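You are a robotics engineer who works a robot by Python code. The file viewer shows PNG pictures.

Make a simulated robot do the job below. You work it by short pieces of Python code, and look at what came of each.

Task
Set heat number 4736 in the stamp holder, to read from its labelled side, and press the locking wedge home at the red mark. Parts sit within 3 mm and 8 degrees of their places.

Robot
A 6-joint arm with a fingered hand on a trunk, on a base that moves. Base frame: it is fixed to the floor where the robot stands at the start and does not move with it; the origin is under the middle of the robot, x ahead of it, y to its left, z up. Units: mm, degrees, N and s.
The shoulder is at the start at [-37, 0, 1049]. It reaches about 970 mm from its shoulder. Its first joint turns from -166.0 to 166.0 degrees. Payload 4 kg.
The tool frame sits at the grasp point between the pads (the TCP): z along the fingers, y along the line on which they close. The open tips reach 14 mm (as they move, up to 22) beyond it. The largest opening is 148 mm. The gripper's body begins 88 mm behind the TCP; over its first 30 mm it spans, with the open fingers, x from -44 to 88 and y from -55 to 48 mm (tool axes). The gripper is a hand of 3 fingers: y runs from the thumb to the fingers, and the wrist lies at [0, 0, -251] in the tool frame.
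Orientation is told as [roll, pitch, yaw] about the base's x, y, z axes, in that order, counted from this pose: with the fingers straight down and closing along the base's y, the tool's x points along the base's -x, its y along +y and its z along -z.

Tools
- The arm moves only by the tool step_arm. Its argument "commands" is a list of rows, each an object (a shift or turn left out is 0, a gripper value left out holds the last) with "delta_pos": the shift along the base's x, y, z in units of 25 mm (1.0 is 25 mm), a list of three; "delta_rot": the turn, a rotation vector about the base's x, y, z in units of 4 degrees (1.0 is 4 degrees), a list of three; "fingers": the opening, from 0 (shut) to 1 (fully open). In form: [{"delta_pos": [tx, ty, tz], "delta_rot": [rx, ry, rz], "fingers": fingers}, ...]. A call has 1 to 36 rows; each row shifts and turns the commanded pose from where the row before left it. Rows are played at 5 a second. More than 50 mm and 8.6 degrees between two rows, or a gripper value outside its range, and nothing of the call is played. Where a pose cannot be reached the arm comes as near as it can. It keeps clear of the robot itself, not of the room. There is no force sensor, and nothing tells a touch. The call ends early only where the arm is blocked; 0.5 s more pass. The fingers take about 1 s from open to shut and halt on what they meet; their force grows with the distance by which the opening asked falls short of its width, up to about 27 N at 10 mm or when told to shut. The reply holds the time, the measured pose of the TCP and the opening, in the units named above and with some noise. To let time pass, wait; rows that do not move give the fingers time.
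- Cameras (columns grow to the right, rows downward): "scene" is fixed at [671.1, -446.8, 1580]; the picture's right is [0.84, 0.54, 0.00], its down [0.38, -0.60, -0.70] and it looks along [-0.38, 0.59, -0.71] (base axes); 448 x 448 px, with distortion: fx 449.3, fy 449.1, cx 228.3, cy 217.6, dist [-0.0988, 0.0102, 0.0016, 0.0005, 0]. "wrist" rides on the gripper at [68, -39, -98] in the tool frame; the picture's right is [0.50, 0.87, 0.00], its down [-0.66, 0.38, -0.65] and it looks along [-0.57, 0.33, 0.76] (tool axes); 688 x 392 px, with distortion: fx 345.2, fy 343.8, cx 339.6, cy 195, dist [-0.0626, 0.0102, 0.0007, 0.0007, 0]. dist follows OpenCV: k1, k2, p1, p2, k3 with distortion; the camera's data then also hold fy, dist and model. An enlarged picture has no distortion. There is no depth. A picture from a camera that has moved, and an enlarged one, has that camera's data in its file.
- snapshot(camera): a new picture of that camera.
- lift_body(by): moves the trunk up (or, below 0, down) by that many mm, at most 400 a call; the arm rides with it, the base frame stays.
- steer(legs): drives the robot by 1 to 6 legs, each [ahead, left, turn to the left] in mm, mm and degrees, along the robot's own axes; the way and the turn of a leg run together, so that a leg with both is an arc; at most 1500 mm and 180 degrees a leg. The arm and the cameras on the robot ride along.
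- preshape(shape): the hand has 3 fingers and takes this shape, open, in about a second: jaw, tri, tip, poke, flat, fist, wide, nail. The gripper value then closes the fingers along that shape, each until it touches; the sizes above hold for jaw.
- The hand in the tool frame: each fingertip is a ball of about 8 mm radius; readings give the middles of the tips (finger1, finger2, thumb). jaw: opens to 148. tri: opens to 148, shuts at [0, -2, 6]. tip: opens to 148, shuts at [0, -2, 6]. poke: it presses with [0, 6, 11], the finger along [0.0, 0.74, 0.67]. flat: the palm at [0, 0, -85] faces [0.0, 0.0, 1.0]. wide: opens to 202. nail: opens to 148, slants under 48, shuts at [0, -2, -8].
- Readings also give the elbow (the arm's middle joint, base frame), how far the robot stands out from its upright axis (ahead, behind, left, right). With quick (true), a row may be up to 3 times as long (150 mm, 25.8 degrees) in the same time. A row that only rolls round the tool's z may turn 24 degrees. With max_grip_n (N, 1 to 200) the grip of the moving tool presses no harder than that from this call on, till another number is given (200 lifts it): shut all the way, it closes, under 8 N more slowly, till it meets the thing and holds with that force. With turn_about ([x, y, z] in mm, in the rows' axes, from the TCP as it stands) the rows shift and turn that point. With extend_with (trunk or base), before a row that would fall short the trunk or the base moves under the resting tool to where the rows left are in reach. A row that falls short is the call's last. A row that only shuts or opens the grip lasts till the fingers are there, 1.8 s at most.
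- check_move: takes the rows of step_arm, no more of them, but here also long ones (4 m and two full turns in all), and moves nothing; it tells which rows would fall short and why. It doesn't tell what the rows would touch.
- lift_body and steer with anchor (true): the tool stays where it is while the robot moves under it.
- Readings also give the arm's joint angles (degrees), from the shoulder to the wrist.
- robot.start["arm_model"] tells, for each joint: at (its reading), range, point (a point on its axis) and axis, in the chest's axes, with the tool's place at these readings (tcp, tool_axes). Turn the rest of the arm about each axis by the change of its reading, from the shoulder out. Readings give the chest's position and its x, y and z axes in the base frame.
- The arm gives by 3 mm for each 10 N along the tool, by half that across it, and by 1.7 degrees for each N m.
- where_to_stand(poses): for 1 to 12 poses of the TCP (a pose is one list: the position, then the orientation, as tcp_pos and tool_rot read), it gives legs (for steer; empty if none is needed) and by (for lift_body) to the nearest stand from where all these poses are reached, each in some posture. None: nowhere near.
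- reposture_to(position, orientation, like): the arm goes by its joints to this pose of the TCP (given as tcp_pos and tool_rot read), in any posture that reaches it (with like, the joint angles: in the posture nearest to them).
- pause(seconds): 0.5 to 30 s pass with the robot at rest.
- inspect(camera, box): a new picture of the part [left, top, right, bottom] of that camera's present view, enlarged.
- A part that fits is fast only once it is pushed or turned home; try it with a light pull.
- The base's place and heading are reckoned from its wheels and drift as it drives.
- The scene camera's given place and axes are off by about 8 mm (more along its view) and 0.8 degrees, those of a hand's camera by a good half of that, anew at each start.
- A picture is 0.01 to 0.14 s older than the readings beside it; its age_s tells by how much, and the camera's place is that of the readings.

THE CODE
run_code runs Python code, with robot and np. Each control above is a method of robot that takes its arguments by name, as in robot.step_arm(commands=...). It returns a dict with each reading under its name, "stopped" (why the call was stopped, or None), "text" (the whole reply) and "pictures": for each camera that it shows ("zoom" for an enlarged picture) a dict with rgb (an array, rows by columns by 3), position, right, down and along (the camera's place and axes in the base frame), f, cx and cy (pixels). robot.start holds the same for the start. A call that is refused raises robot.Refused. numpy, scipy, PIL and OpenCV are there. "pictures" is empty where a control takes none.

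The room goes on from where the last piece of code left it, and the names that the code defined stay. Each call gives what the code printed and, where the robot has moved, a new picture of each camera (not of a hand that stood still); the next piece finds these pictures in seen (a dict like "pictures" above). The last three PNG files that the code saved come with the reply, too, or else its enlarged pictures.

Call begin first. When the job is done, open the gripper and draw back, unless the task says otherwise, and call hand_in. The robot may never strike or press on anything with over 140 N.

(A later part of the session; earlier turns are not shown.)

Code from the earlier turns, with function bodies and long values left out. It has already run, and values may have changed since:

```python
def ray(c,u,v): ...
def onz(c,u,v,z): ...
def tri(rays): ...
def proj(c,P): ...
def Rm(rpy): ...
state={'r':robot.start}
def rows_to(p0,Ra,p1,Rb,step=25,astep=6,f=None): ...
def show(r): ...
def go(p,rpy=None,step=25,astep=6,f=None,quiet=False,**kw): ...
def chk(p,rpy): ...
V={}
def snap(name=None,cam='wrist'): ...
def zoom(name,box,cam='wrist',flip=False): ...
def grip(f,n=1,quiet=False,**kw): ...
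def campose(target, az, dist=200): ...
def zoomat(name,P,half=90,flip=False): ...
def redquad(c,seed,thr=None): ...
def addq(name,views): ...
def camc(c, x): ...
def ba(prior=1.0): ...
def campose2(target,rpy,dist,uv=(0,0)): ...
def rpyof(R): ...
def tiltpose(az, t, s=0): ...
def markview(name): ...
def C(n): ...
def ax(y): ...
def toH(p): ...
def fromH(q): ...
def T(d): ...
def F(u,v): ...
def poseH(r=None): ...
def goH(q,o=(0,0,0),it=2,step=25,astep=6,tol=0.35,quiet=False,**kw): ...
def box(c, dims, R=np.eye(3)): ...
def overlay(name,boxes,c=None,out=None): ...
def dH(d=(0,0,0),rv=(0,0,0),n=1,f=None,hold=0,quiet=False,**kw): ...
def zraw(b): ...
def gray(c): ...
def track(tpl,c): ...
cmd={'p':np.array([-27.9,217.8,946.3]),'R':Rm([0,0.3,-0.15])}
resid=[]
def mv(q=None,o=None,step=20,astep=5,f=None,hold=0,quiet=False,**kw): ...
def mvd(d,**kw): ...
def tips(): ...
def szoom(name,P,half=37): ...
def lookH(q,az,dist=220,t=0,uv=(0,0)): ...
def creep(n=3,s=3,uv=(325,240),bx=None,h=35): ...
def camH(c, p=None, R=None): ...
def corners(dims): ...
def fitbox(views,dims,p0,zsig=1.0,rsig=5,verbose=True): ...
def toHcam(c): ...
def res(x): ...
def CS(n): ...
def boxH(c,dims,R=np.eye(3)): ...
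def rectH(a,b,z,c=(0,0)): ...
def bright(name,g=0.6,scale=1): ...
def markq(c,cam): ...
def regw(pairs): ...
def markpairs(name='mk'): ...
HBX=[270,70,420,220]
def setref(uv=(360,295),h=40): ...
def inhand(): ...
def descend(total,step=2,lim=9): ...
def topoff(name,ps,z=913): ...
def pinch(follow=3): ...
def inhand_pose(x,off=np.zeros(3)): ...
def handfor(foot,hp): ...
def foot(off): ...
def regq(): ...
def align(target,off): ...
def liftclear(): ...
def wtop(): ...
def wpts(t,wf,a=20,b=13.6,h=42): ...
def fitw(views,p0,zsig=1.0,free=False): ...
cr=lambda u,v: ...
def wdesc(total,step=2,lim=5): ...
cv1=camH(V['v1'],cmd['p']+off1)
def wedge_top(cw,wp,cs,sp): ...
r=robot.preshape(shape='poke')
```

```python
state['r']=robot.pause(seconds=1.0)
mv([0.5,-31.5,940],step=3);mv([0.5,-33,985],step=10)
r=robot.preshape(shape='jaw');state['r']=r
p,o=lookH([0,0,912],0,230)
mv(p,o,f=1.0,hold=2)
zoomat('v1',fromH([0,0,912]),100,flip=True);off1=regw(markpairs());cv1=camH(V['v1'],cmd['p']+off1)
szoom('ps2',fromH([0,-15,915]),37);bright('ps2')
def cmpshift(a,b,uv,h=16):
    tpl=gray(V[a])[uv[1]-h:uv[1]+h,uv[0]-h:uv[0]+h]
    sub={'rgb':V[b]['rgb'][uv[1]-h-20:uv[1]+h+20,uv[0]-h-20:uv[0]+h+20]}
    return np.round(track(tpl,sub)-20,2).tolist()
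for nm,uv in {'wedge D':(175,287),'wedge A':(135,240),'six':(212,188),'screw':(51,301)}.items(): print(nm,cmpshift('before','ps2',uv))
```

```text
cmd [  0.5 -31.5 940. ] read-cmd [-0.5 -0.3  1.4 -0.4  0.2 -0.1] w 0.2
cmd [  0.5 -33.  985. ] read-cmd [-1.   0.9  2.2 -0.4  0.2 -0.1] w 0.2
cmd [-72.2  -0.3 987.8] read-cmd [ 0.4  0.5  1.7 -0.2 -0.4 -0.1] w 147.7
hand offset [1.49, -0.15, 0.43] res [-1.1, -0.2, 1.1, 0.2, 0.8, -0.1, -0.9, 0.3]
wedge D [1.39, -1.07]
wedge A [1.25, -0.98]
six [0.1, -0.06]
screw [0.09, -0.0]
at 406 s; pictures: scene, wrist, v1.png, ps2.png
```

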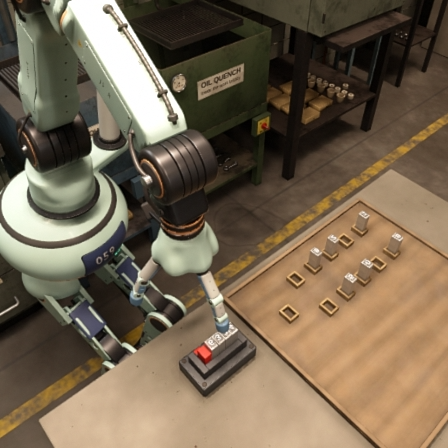

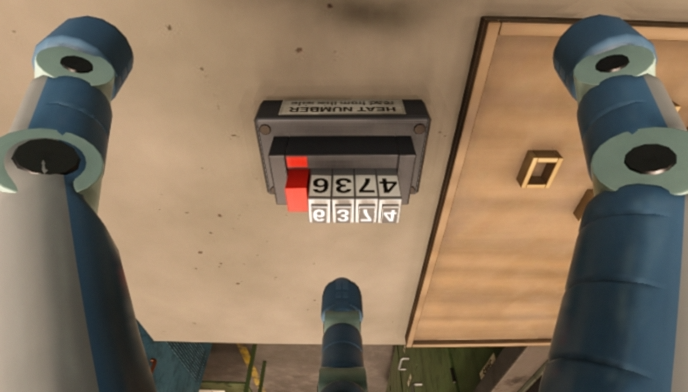

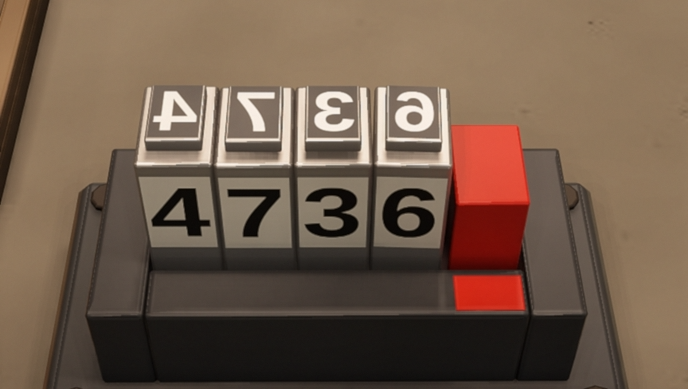

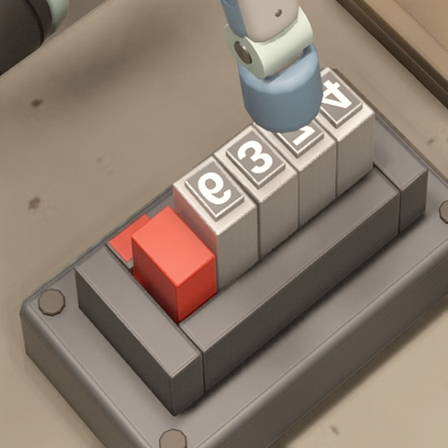

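```python
V['before']=V['ps2']
mv([0.5,-36.2,985],[0,0,0],f=0.24,hold=2)
mv([0.5,-36.2,945],step=10);off=regq();print(off)
mv([0.3-off[0],-36.4-off[1],921],step=4,hold=2)
grip(0.2,n=4,max_grip_n=5,quiet=True);tips()
grip(0.08,n=10,max_grip_n=5,quiet=True);tips()
szoom('q0',fromH([0,-15,915]),37);bright('q0');zoom('w0',HBX);bright('w0')
for i in range(3):
    mvd([0,0,1.2],hold=3,quiet=True);szoom('q1',fromH([0,-15,915]),37)
    print(cmd['p'],np.round(resid[-1],1),state['r']['fingertips'],cmpshift('q0','q1',(176,283),12))
bright('q1');zoom('w1',HBX);bright('w1')
```

```text
cmd [  0.5 -36.2 985. ] read-cmd [-1.  -0.9  1.8 -0.4  0.  -0.3] w 40.2
cmd [  0.5 -36.2 945. ] read-cmd [-0.3  0.2  1.7 -0.4  0.  -0.3] w 35.9
[ 0.6 -0.3  0.9]
cmd [ -0.3 -36.1 921. ] read-cmd [-0.7 -0.2  2.1 -0.4  0.  -0.3] w 35.9
tips [[20.1, 12.3, 6.2], [-20.2, 12.9, 5.7], [0.2, -23.1, 5.8]] r [23.6 24.  23.1] w 29.7
tips [[15.7, 6.7, 4.2], [-17.2, 8.5, 6.8], [0.2, -12.7, 3.6]] r [17.1 19.2 12.7] w 19.1
[ -0.3 -36.1 922.2] [-1.4 -1.6  2.  -0.4 -0.1 -0.3] [[15.7, 6.7, 4.2], [-17.2, 8.5, 6.8], [0.2, -12.7, 3.6]] [-1.86, 0.28]
[ -0.3 -36.1 923.4] [-1.9  0.4  2.2 -0.4  0.  -0.3] [[15.7, 6.7, 4.2], [-16.9, 6.6, 6.0], [0.2, -12.7, 3.6]] [-3.92, -1.02]
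[ -0.3 -36.1 924.6] [-1.4 -0.2  1.  -0.4  0.  -0.3] [[14.8, 6.5, 5.0], [-16.4, 6.5, 6.1], [0.2, -12.7, 3.6]] [-2.91, -2.77]
at 424 s; pictures: scene, wrist, w0.png, q1.png, w1.png
```

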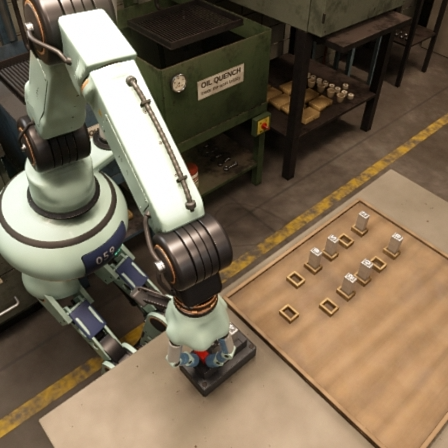

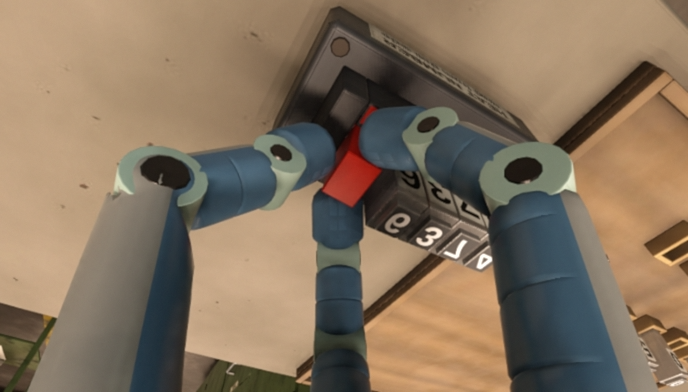

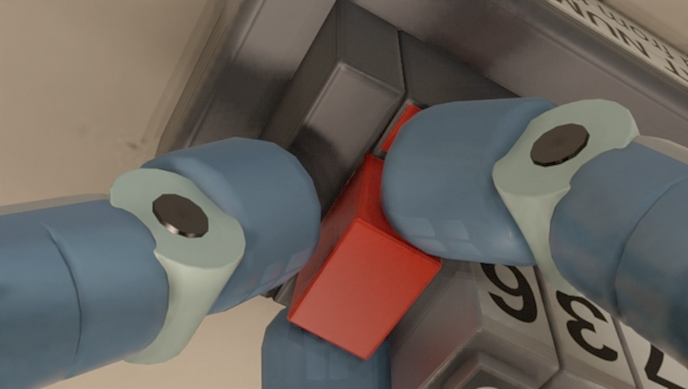

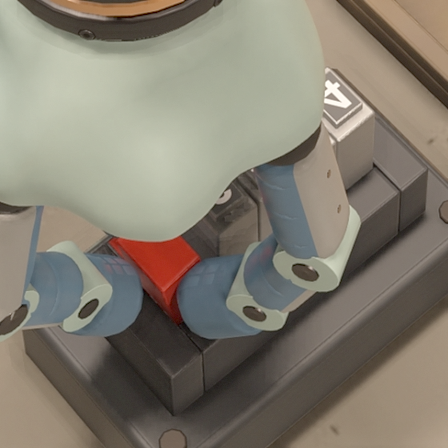

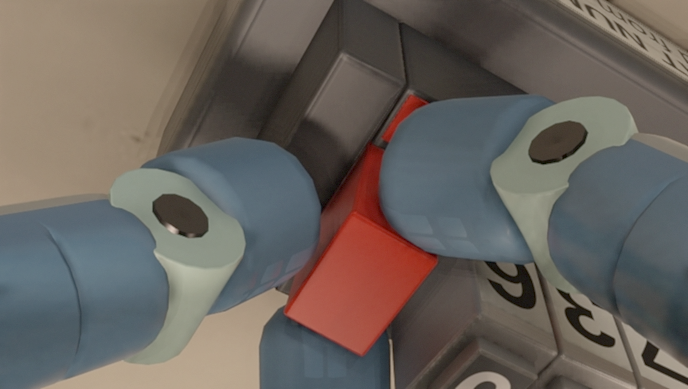

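```python
mvd([0.5,3.5,0],step=1.2,hold=2);mvd([0,0,-4.2],step=1.4,hold=2)
zoom('w1',HBX);bright('w1')
grip(0.24,n=5);tips()
mvd([0,0,60],step=6)
p,o=lookH([0,0,912],0,230)
mv(p,o,f=1.0,hold=2)
zoomat('v1',fromH([0,0,912]),100,flip=True)
szoom('ps2',fromH([0,-15,915]),37);bright('ps2')
for nm,uv in {'wedge D':(175,287),'wedge A':(135,240),'six':(212,188),'screw':(51,301)}.items(): print(nm,cmpshift('before','ps2',uv))
```

```text
cmd [  0.2 -32.6 924.6] read-cmd [ 0.8 -1.2  1.  -0.4  0.  -0.3] w 18.8
cmd [  0.2 -32.6 920.4] read-cmd [-0.1 -0.   1.7 -0.4  0.  -0.3] w 18.9
f 0.24 w 36.0 [[22.7, 12.7, 6.6], [-21.9, 13.6, 6.5], [-0.3, -25.5, 6.1]] [451.8, -173.7, 921.6]
tips [[22.7, 12.7, 6.6], [-21.9, 13.6, 6.5], [-0.3, -25.5, 6.1]] r [26.  25.8 25.5] w 36.0
cmd [  0.2 -32.6 980.4] read-cmd [-1.3 -1.1  1.9 -0.4  0.  -0.3] w 36.0
cmd [-72.2  -0.3 987.8] read-cmd [-1.2  0.6  0.2 -0.1 -0.4 -0.2] w 146.5
wedge D [2.5, -1.93]
wedge A [3.57, -2.53]
six [0.38, -0.27]
screw [-0.09, -0.03]
at 435 s; pictures: scene, wrist, w1.png, v1.png, ps2.png
```

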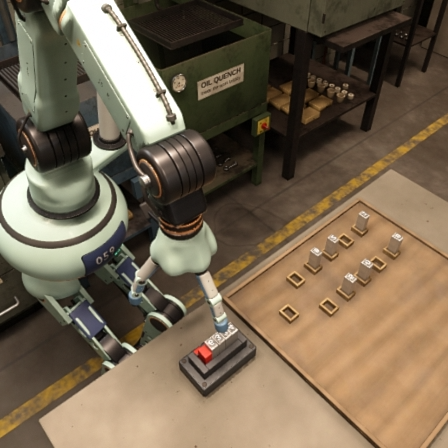

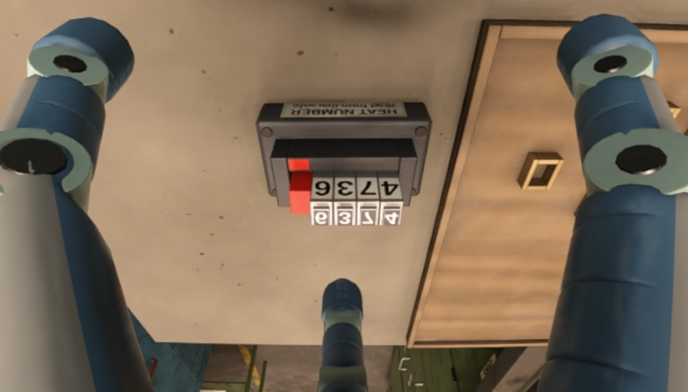

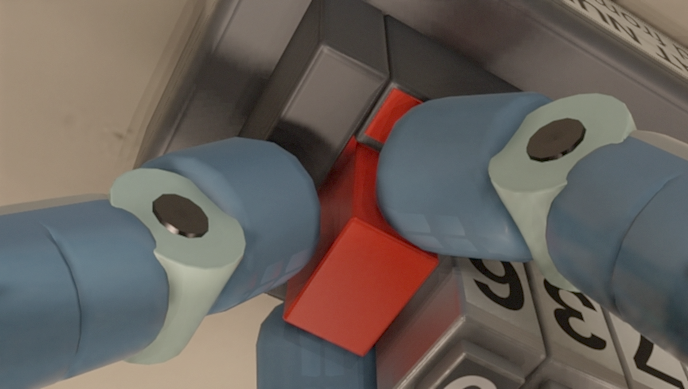

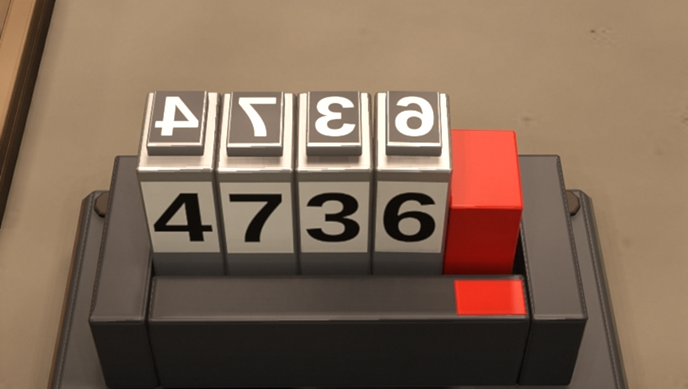

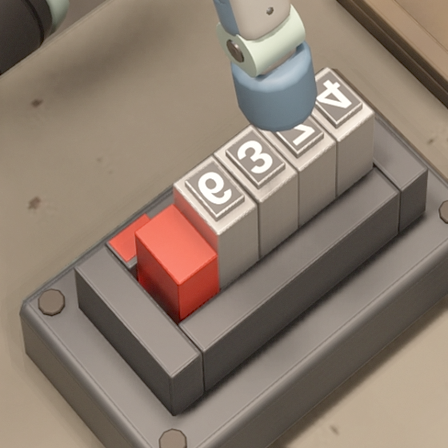

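```python
V['before']=V['ps2']
def press(zend,y=-30.0):
    mv([0,-45,1000],[0,0,0])
    r=robot.preshape(shape='poke');state['r']=robot.pause(seconds=1.5);tips()
    mv([0.5,y-1,960],step=10);mv([0.5,y-1,942],step=4,hold=3);off=regq();print(off)
    mv([0.2-off[0],y-off[1],938],step=2,hold=2,quiet=True)
    szoom('q0',fromH([0,-25,925]),37)
    while cmd['p'][2]>zend+0.1:
        mvd([0,0,-min(3,cmd['p'][2]-zend)],step=1.5,hold=1,quiet=True)
        szoom('q1',fromH([0,-25,925]),37)
        print(cmd['p'],np.round(resid[-1],1),state['r']['fingertips'][2],cmpshift('q0','q1',(212,283),10))
        if resid[-1][2]>17.5 or state['r']['stopped']: break
    state['r']=robot.pause(seconds=1.0)
    zoom('p2',HBX);bright('p2');bright('q1')
    mv([cmd['p'][0],cmd['p'][1],940],step=3);mvd([0,-1.5,45],step=10)
    state['r']=robot.preshape(shape='jaw')
press(919)
szoom('ps2',fromH([0,-15,915]),37);bright('ps2')
```

```text
cmd [   0.  -45. 1000.] read-cmd [-2.   0.1 -0.9  0.   0.   0.1] w 146.5
tips [[17.1, 10.5, -32.2], [-16.2, 9.4, -31.9], [0.3, 0.3, 5.3]] r [20.1 18.7  0.4] w 0.0
cmd [  0.5 -31.  960. ] read-cmd [-1.3 -1.   1.9 -0.2  0.   0. ] w 0.0
cmd [  0.5 -31.  942. ] read-cmd [ 0.1  0.1  2.3 -0.2  0.   0. ] w 0.0
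[ 0.5 -0.3  0.7]
[ -0.3 -29.7 935. ] [-0.5 -0.1  3.3 -0.2 -0.1  0. ] [-0.2, -1.0, 5.4] [-4.56, 3.17]
[ -0.3 -29.7 932. ] [ 0.7 -1.7  7.2 -0.4 -0.2 -0.2] [0.1, 0.5, 5.7] [-4.5, 3.18]
[ -0.3 -29.7 929. ] [-0.4 -2.   7.6 -0.4 -0.2 -0.2] [-0.1, 1.9, 4.8] [-4.58, 3.13]
[ -0.3 -29.7 926. ] [-1.3 -3.2  9.6 -0.3 -0.4 -0.1] [-0.7, 1.3, 3.2] [-4.44, 2.8]
[ -0.3 -29.7 923. ] [ 0.3 -3.3 14.  -0.3 -0.5 -0.1] [-0.9, 1.8, 4.7] [-4.45, 2.78]
[ -0.3 -29.7 920. ] [-0.8 -2.2 16.9 -0.2 -0.5 -0.1] [-0.1, 1.9, 3.2] [-4.4, 2.81]
[ -0.3 -29.7 919. ] [-0.8 -2.2 18.3 -0.2 -0.6 -0.1] [-0.2, 1.6, 5.1] [-4.38, 2.81]
cmd [ -0.3 -29.7 940. ] read-cmd [-1.2  0.4 -0.4 -0.1  0.1 -0.1] w 0.0
cmd [ -0.3 -31.2 985. ] read-cmd [-0.6 -0.2  1.7 -0.2  0.1 -0.1] w 0.0
at 456 s; pictures: scene, wrist, p2.png, q1.png, ps2.png
```

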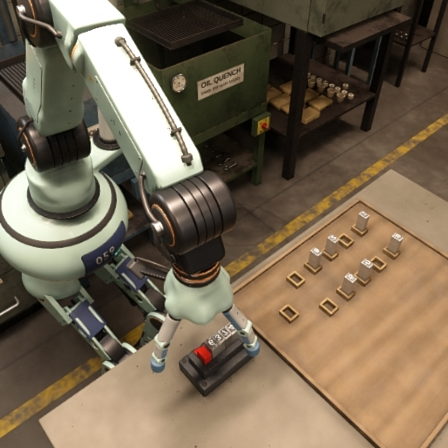

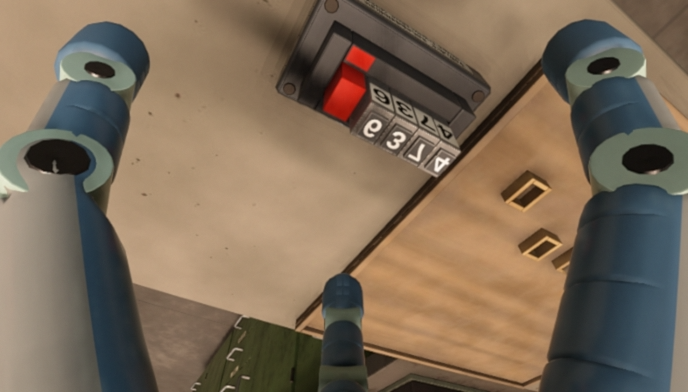

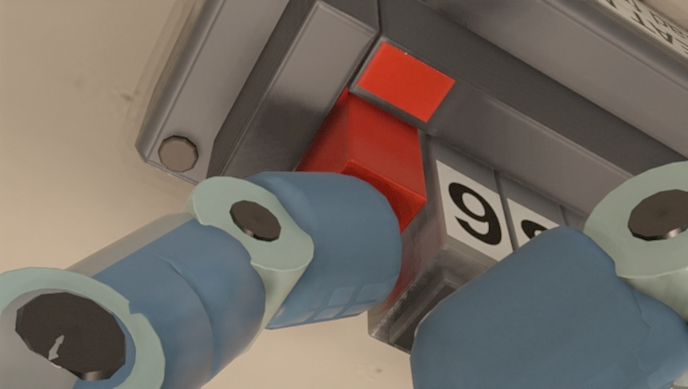

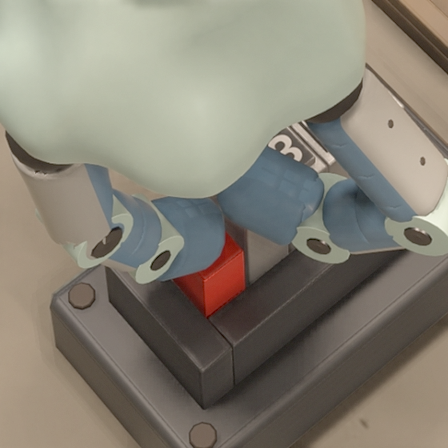

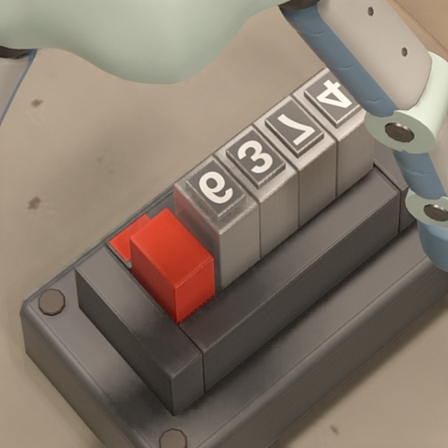

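```python
V['before']=V['ps2']
mv([0.3,-36.0,985],[0,0,0],f=0.24,hold=3)
mv([0.3,-36.0,945],step=10);off=regq();print(off)
mv([0.3-off[0],-36.2-off[1],921],step=4,hold=2)
grip(0.2,n=4,max_grip_n=5,quiet=True);tips()
zoom('wa',HBX);bright('wa')
grip(0.08,n=10,max_grip_n=5,quiet=True);tips()
zoom('w0',HBX);bright('w0')
mvd([0,2.4,0],step=1.2,hold=2,quiet=True)
szoom('q0',fromH([0,-15,915]),37);zoom('w0b',HBX)
for i in range(3):
    mvd([0,0,1.3],hold=3,quiet=True);zoom('w1',HBX);szoom('q1',fromH([0,-15,915]),37)
    print(cmd['p'],np.round(resid[-1],1),'in hand',cmpshift('w0b','w1',(357,225),14),'scene',cmpshift('q0','q1',(172,287),10))
bright('wa');bright('w0');bright('w1')
```

```text
cmd [  0.3 -36.  985. ] read-cmd [-0.3  0.5  2.1 -0.2  0.1 -0.1] w 78.4
cmd [  0.3 -36.  945. ] read-cmd [-1.3 -0.3  2.1 -0.2  0.1 -0.1] w 35.8
[-0.1  0.6  0.7]
cmd [  0.4 -36.8 921. ] read-cmd [-1.1  0.1  1.5 -0.2  0.1 -0.1] w 36.0
tips [[20.2, 11.9, 6.0], [-19.5, 11.5, 6.2], [0.9, -23.3, 6.4]] r [23.4 22.6 23.3] w 29.9
tips [[16.3, 7.0, 5.8], [-16.2, 7.0, 5.6], [0.0, -13.4, 4.0]] r [17.7 17.6 13.4] w 19.5
[  0.4 -34.4 922.3] [-0.6  0.2  1.1 -0.2  0.1 -0.1] in hand [-1.51, 2.32] scene [0.1, -1.16]
[  0.4 -34.4 923.6] [-1.6 -0.3  2.4 -0.2  0.1 -0.1] in hand [-1.45, 2.28] scene [0.03, -4.22]
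[  0.4 -34.4 924.9] [-1.7 -0.7  0.3 -0.2  0.1 -0.1] in hand [-1.41, 2.28] scene [0.08, -5.44]
at 475 s; pictures: scene, wrist, wa.png, w0.png, w1.png
```

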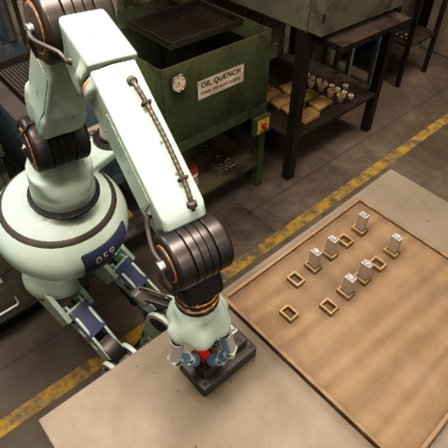

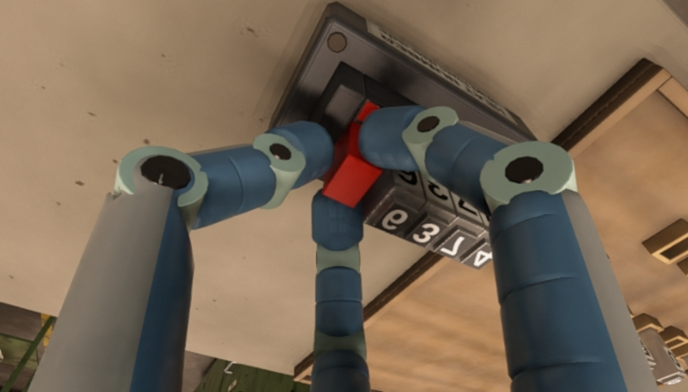

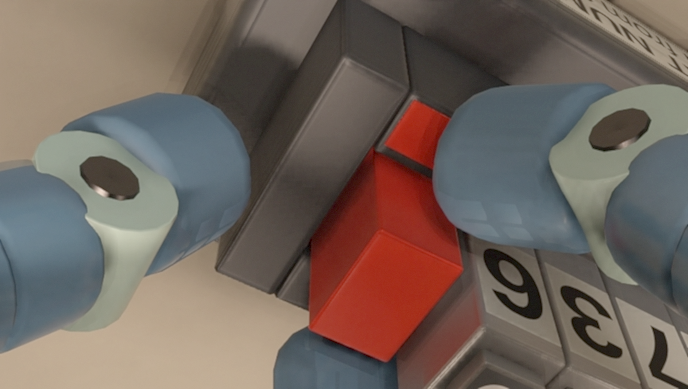

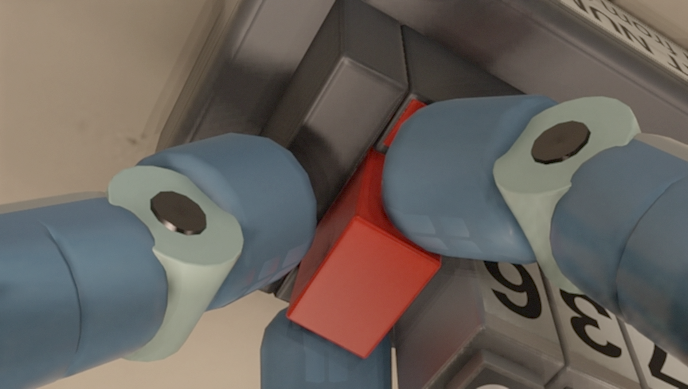

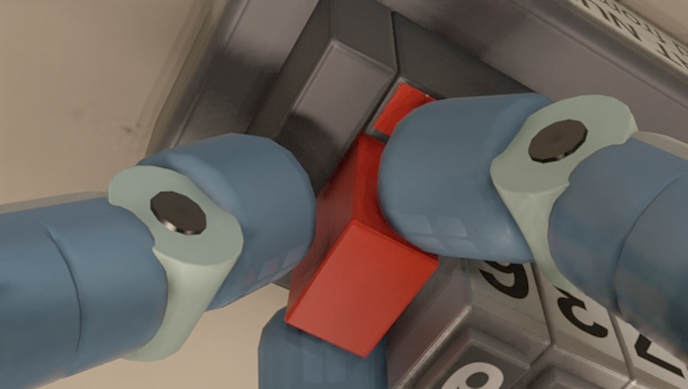

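```python
mvd([0,0.6,-4.6],step=1.4,hold=2)
grip(0.24,n=5);tips()
mvd([0,0,62],step=6)
szoom('ps2',fromH([0,-15,915]),37)
for nm,uv in {'wedge D':(175,287),'wedge A':(135,240)}.items(): print(nm,cmpshift('before','ps2',uv))
press(924,y=-30.3)
p,o=lookH([0,0,912],0,230)
mv([cmd['p'][0],cmd['p'][1],990],f=1.0);mv(p,o,f=1.0,hold=2)
zoomat('v1',fromH([0,0,912]),100,flip=True);off1=regw(markpairs());cv1=camH(V['v1'],cmd['p']+off1)
szoom('ps2',fromH([0,-15,915]),37);bright('ps2')
```

```text
cmd [  0.4 -33.8 920.3] read-cmd [-1.6 -0.1  1.2 -0.2  0.1 -0.1] w 19.5
f 0.24 w 34.4 [[22.3, 12.8, 6.0], [-22.1, 12.8, 5.3], [-0.5, -26.3, 7.0]] [450.2, -174.5, 921.5]
tips [[22.3, 12.8, 6.0], [-22.1, 12.8, 5.3], [-0.5, -26.3, 7.0]] r [25.7 25.5 26.3] w 34.4
cmd [  0.4 -33.8 982.3] read-cmd [ 0.5 -0.9  0.6 -0.2  0.1 -0.1] w 34.4
wedge D [3.94, -5.55]
wedge A [5.21, -4.06]
cmd [   0.  -45. 1000.] read-cmd [-1.2  1.   2.5 -0.1  0.1 -0.1] w 34.4
tips [[16.2, 8.4, -33.0], [-15.3, 9.5, -32.2], [-0.3, 0.7, 5.9]] r [18.2 18.   0.8] w 0.1
cmd [  0.5 -31.3 960. ] read-cmd [-1.8 -0.1  1.6 -0.2  0.1 -0.1] w 0.1
cmd [  0.5 -31.3 942. ] read-cmd [-2.1 -0.2  1.2 -0.2  0.1 -0.1] w 0.1
[-0.1 -0.   0.6]
[  0.3 -30.3 935. ] [-0.4 -0.2  3.  -0.2  0.  -0.1] [-0.3, 0.7, 5.9] [-3.18, 3.68]
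[  0.3 -30.3 932. ] [ 0.1 -1.5  4.9 -0.3 -0.3 -0.1] [-0.3, 0.7, 5.9] [-3.79, 4.71]
[  0.3 -30.3 929. ] [ 0.1 -1.9  7.7 -0.3 -0.4 -0.1] [-0.6, 1.3, 5.9] [-3.43, 3.98]
[  0.3 -30.3 926. ] [-1.2 -2.3 11.6 -0.3 -0.4 -0.1] [0.2, 1.2, 4.8] [-3.39, 4.14]
[  0.3 -30.3 924. ] [-1.2 -2.3 13.6 -0.3 -0.4 -0.1] [0.2, 1.2, 4.8] [-3.36, 4.15]
cmd [  0.3 -30.3 940. ] read-cmd [-1.3 -0.2  1.  -0.   0.1 -0.2] w 0.1
cmd [  0.3 -31.8 985. ] read-cmd [-1.7  0.6  2.  -0.1  0.1 -0.2] w 0.1
cmd [  0.3 -31.8 990. ] read-cmd [-1.8 -0.   1.  -0.1  0.1 -0.2] w 146.5
cmd [-72.2  -0.3 987.8] read-cmd [-0.8 -0.4  0.9 -0.1 -0.3  0. ] w 146.5
hand offset [0.18, -1.0, 0.3] res [-1.0, -0.4, 1.0, 0.5, 0.8, 0.1, -0.9, -0.0]
at 503 s; pictures: scene, wrist, q1.png, v1.png, ps2.png
```

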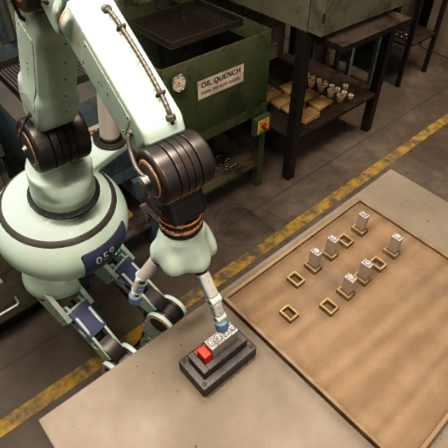

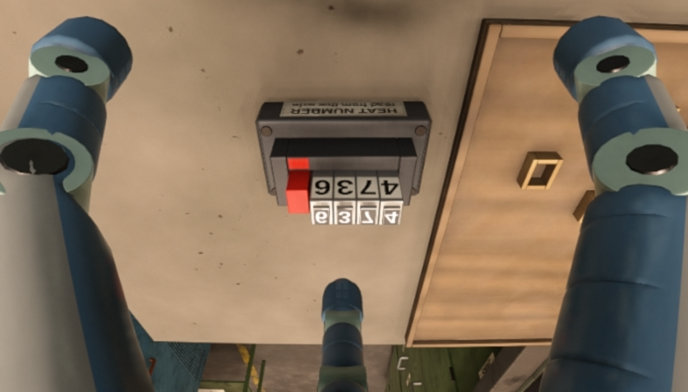

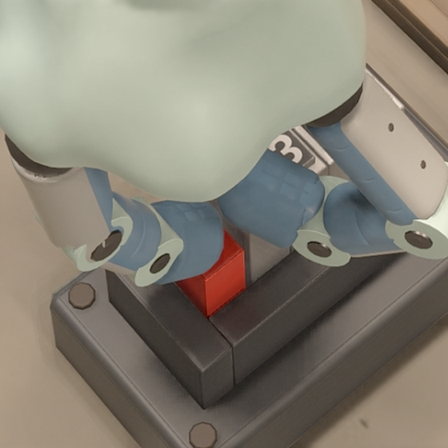

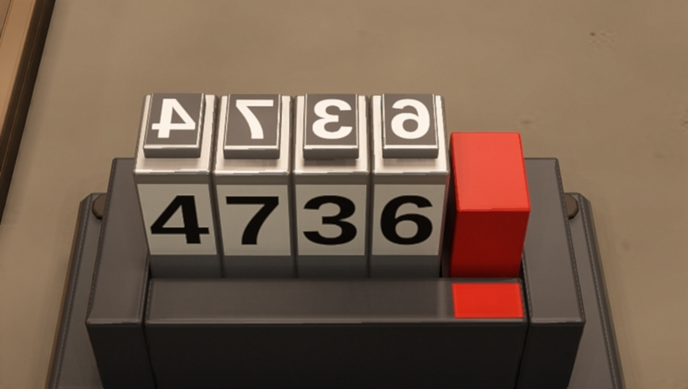

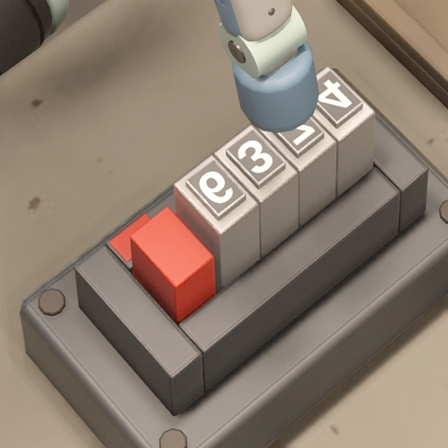

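```python
wedge_top(cv1,{'A':(530,210),'B':(455,210),'C':(450,132),'D':(520,133)},CS('ps2'),{'A':(131,238),'D':(175,288),'C':(214,257),'B':(168,209)})
e=[(133,172),(211,172),(214,172),(290,172),(293,172),(368,172),(371,172),(447,173)]
P=np.array([onz(cv1,*F(*p),933.4) for p in e]);print('stamp centres y',(P[::2,1]+P[1::2,1])/2,'front x',P[:,0])
mv([-130,60,1100],[0,0,-20],step=25,f=1.0,hold=2)
state['r']=robot.pause(seconds=2)
zoom('fin1',[170,305,270,405],cam='scene');zoom('fin2',[270,195,410,335],cam='scene')
tips()
```

```text
A [ -9.3 -35.6 923.1] [0.3 0.3]
B [ -9.4 -22.2 923. ] [0.1 0.1]
C [ 10.1 -22.3 923.5] [0.2 0.2]
D [ 10.  -35.9 923.3] [0.2 0.2]
mean [0.36, -28.99, 923.22]
stamp centres y [ 28.6  14.5   0.6 -13.2] front x [-9.2 -9.3 -9.3 -9.3 -9.3 -9.4 -9.4 -9.6]
cmd [-130.   60. 1100.] read-cmd [-0.4 -2.2  1.5 -0.1  0.  -0.3] w 146.5
tips [[70.8, 41.1, 6.1], [-71.3, 40.9, 5.4], [0.2, -81.7, 6.7]] r [81.9 82.2 81.7] w 146.5
at 506 s; pictures: scene, wrist, fin1.png, fin2.png
```

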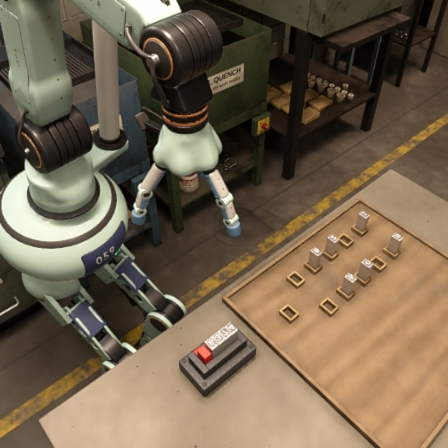

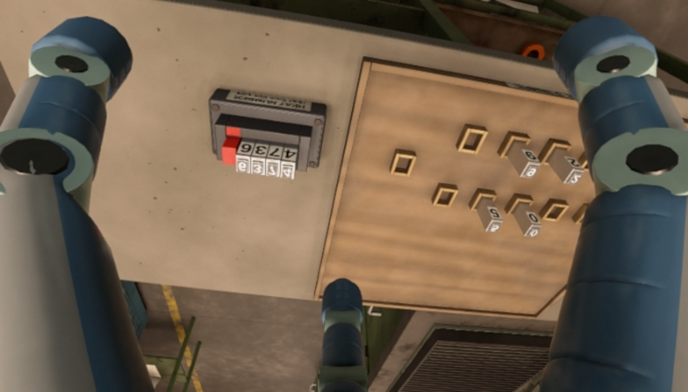

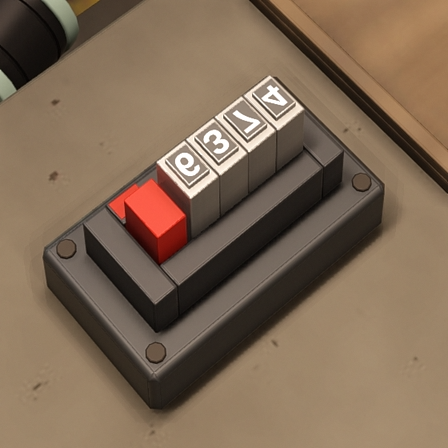

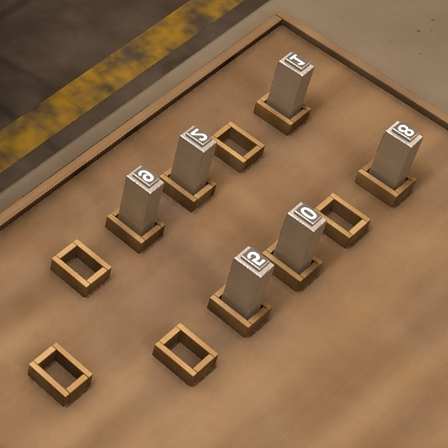

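Request:
hand_in()

```text
Handed in.
```

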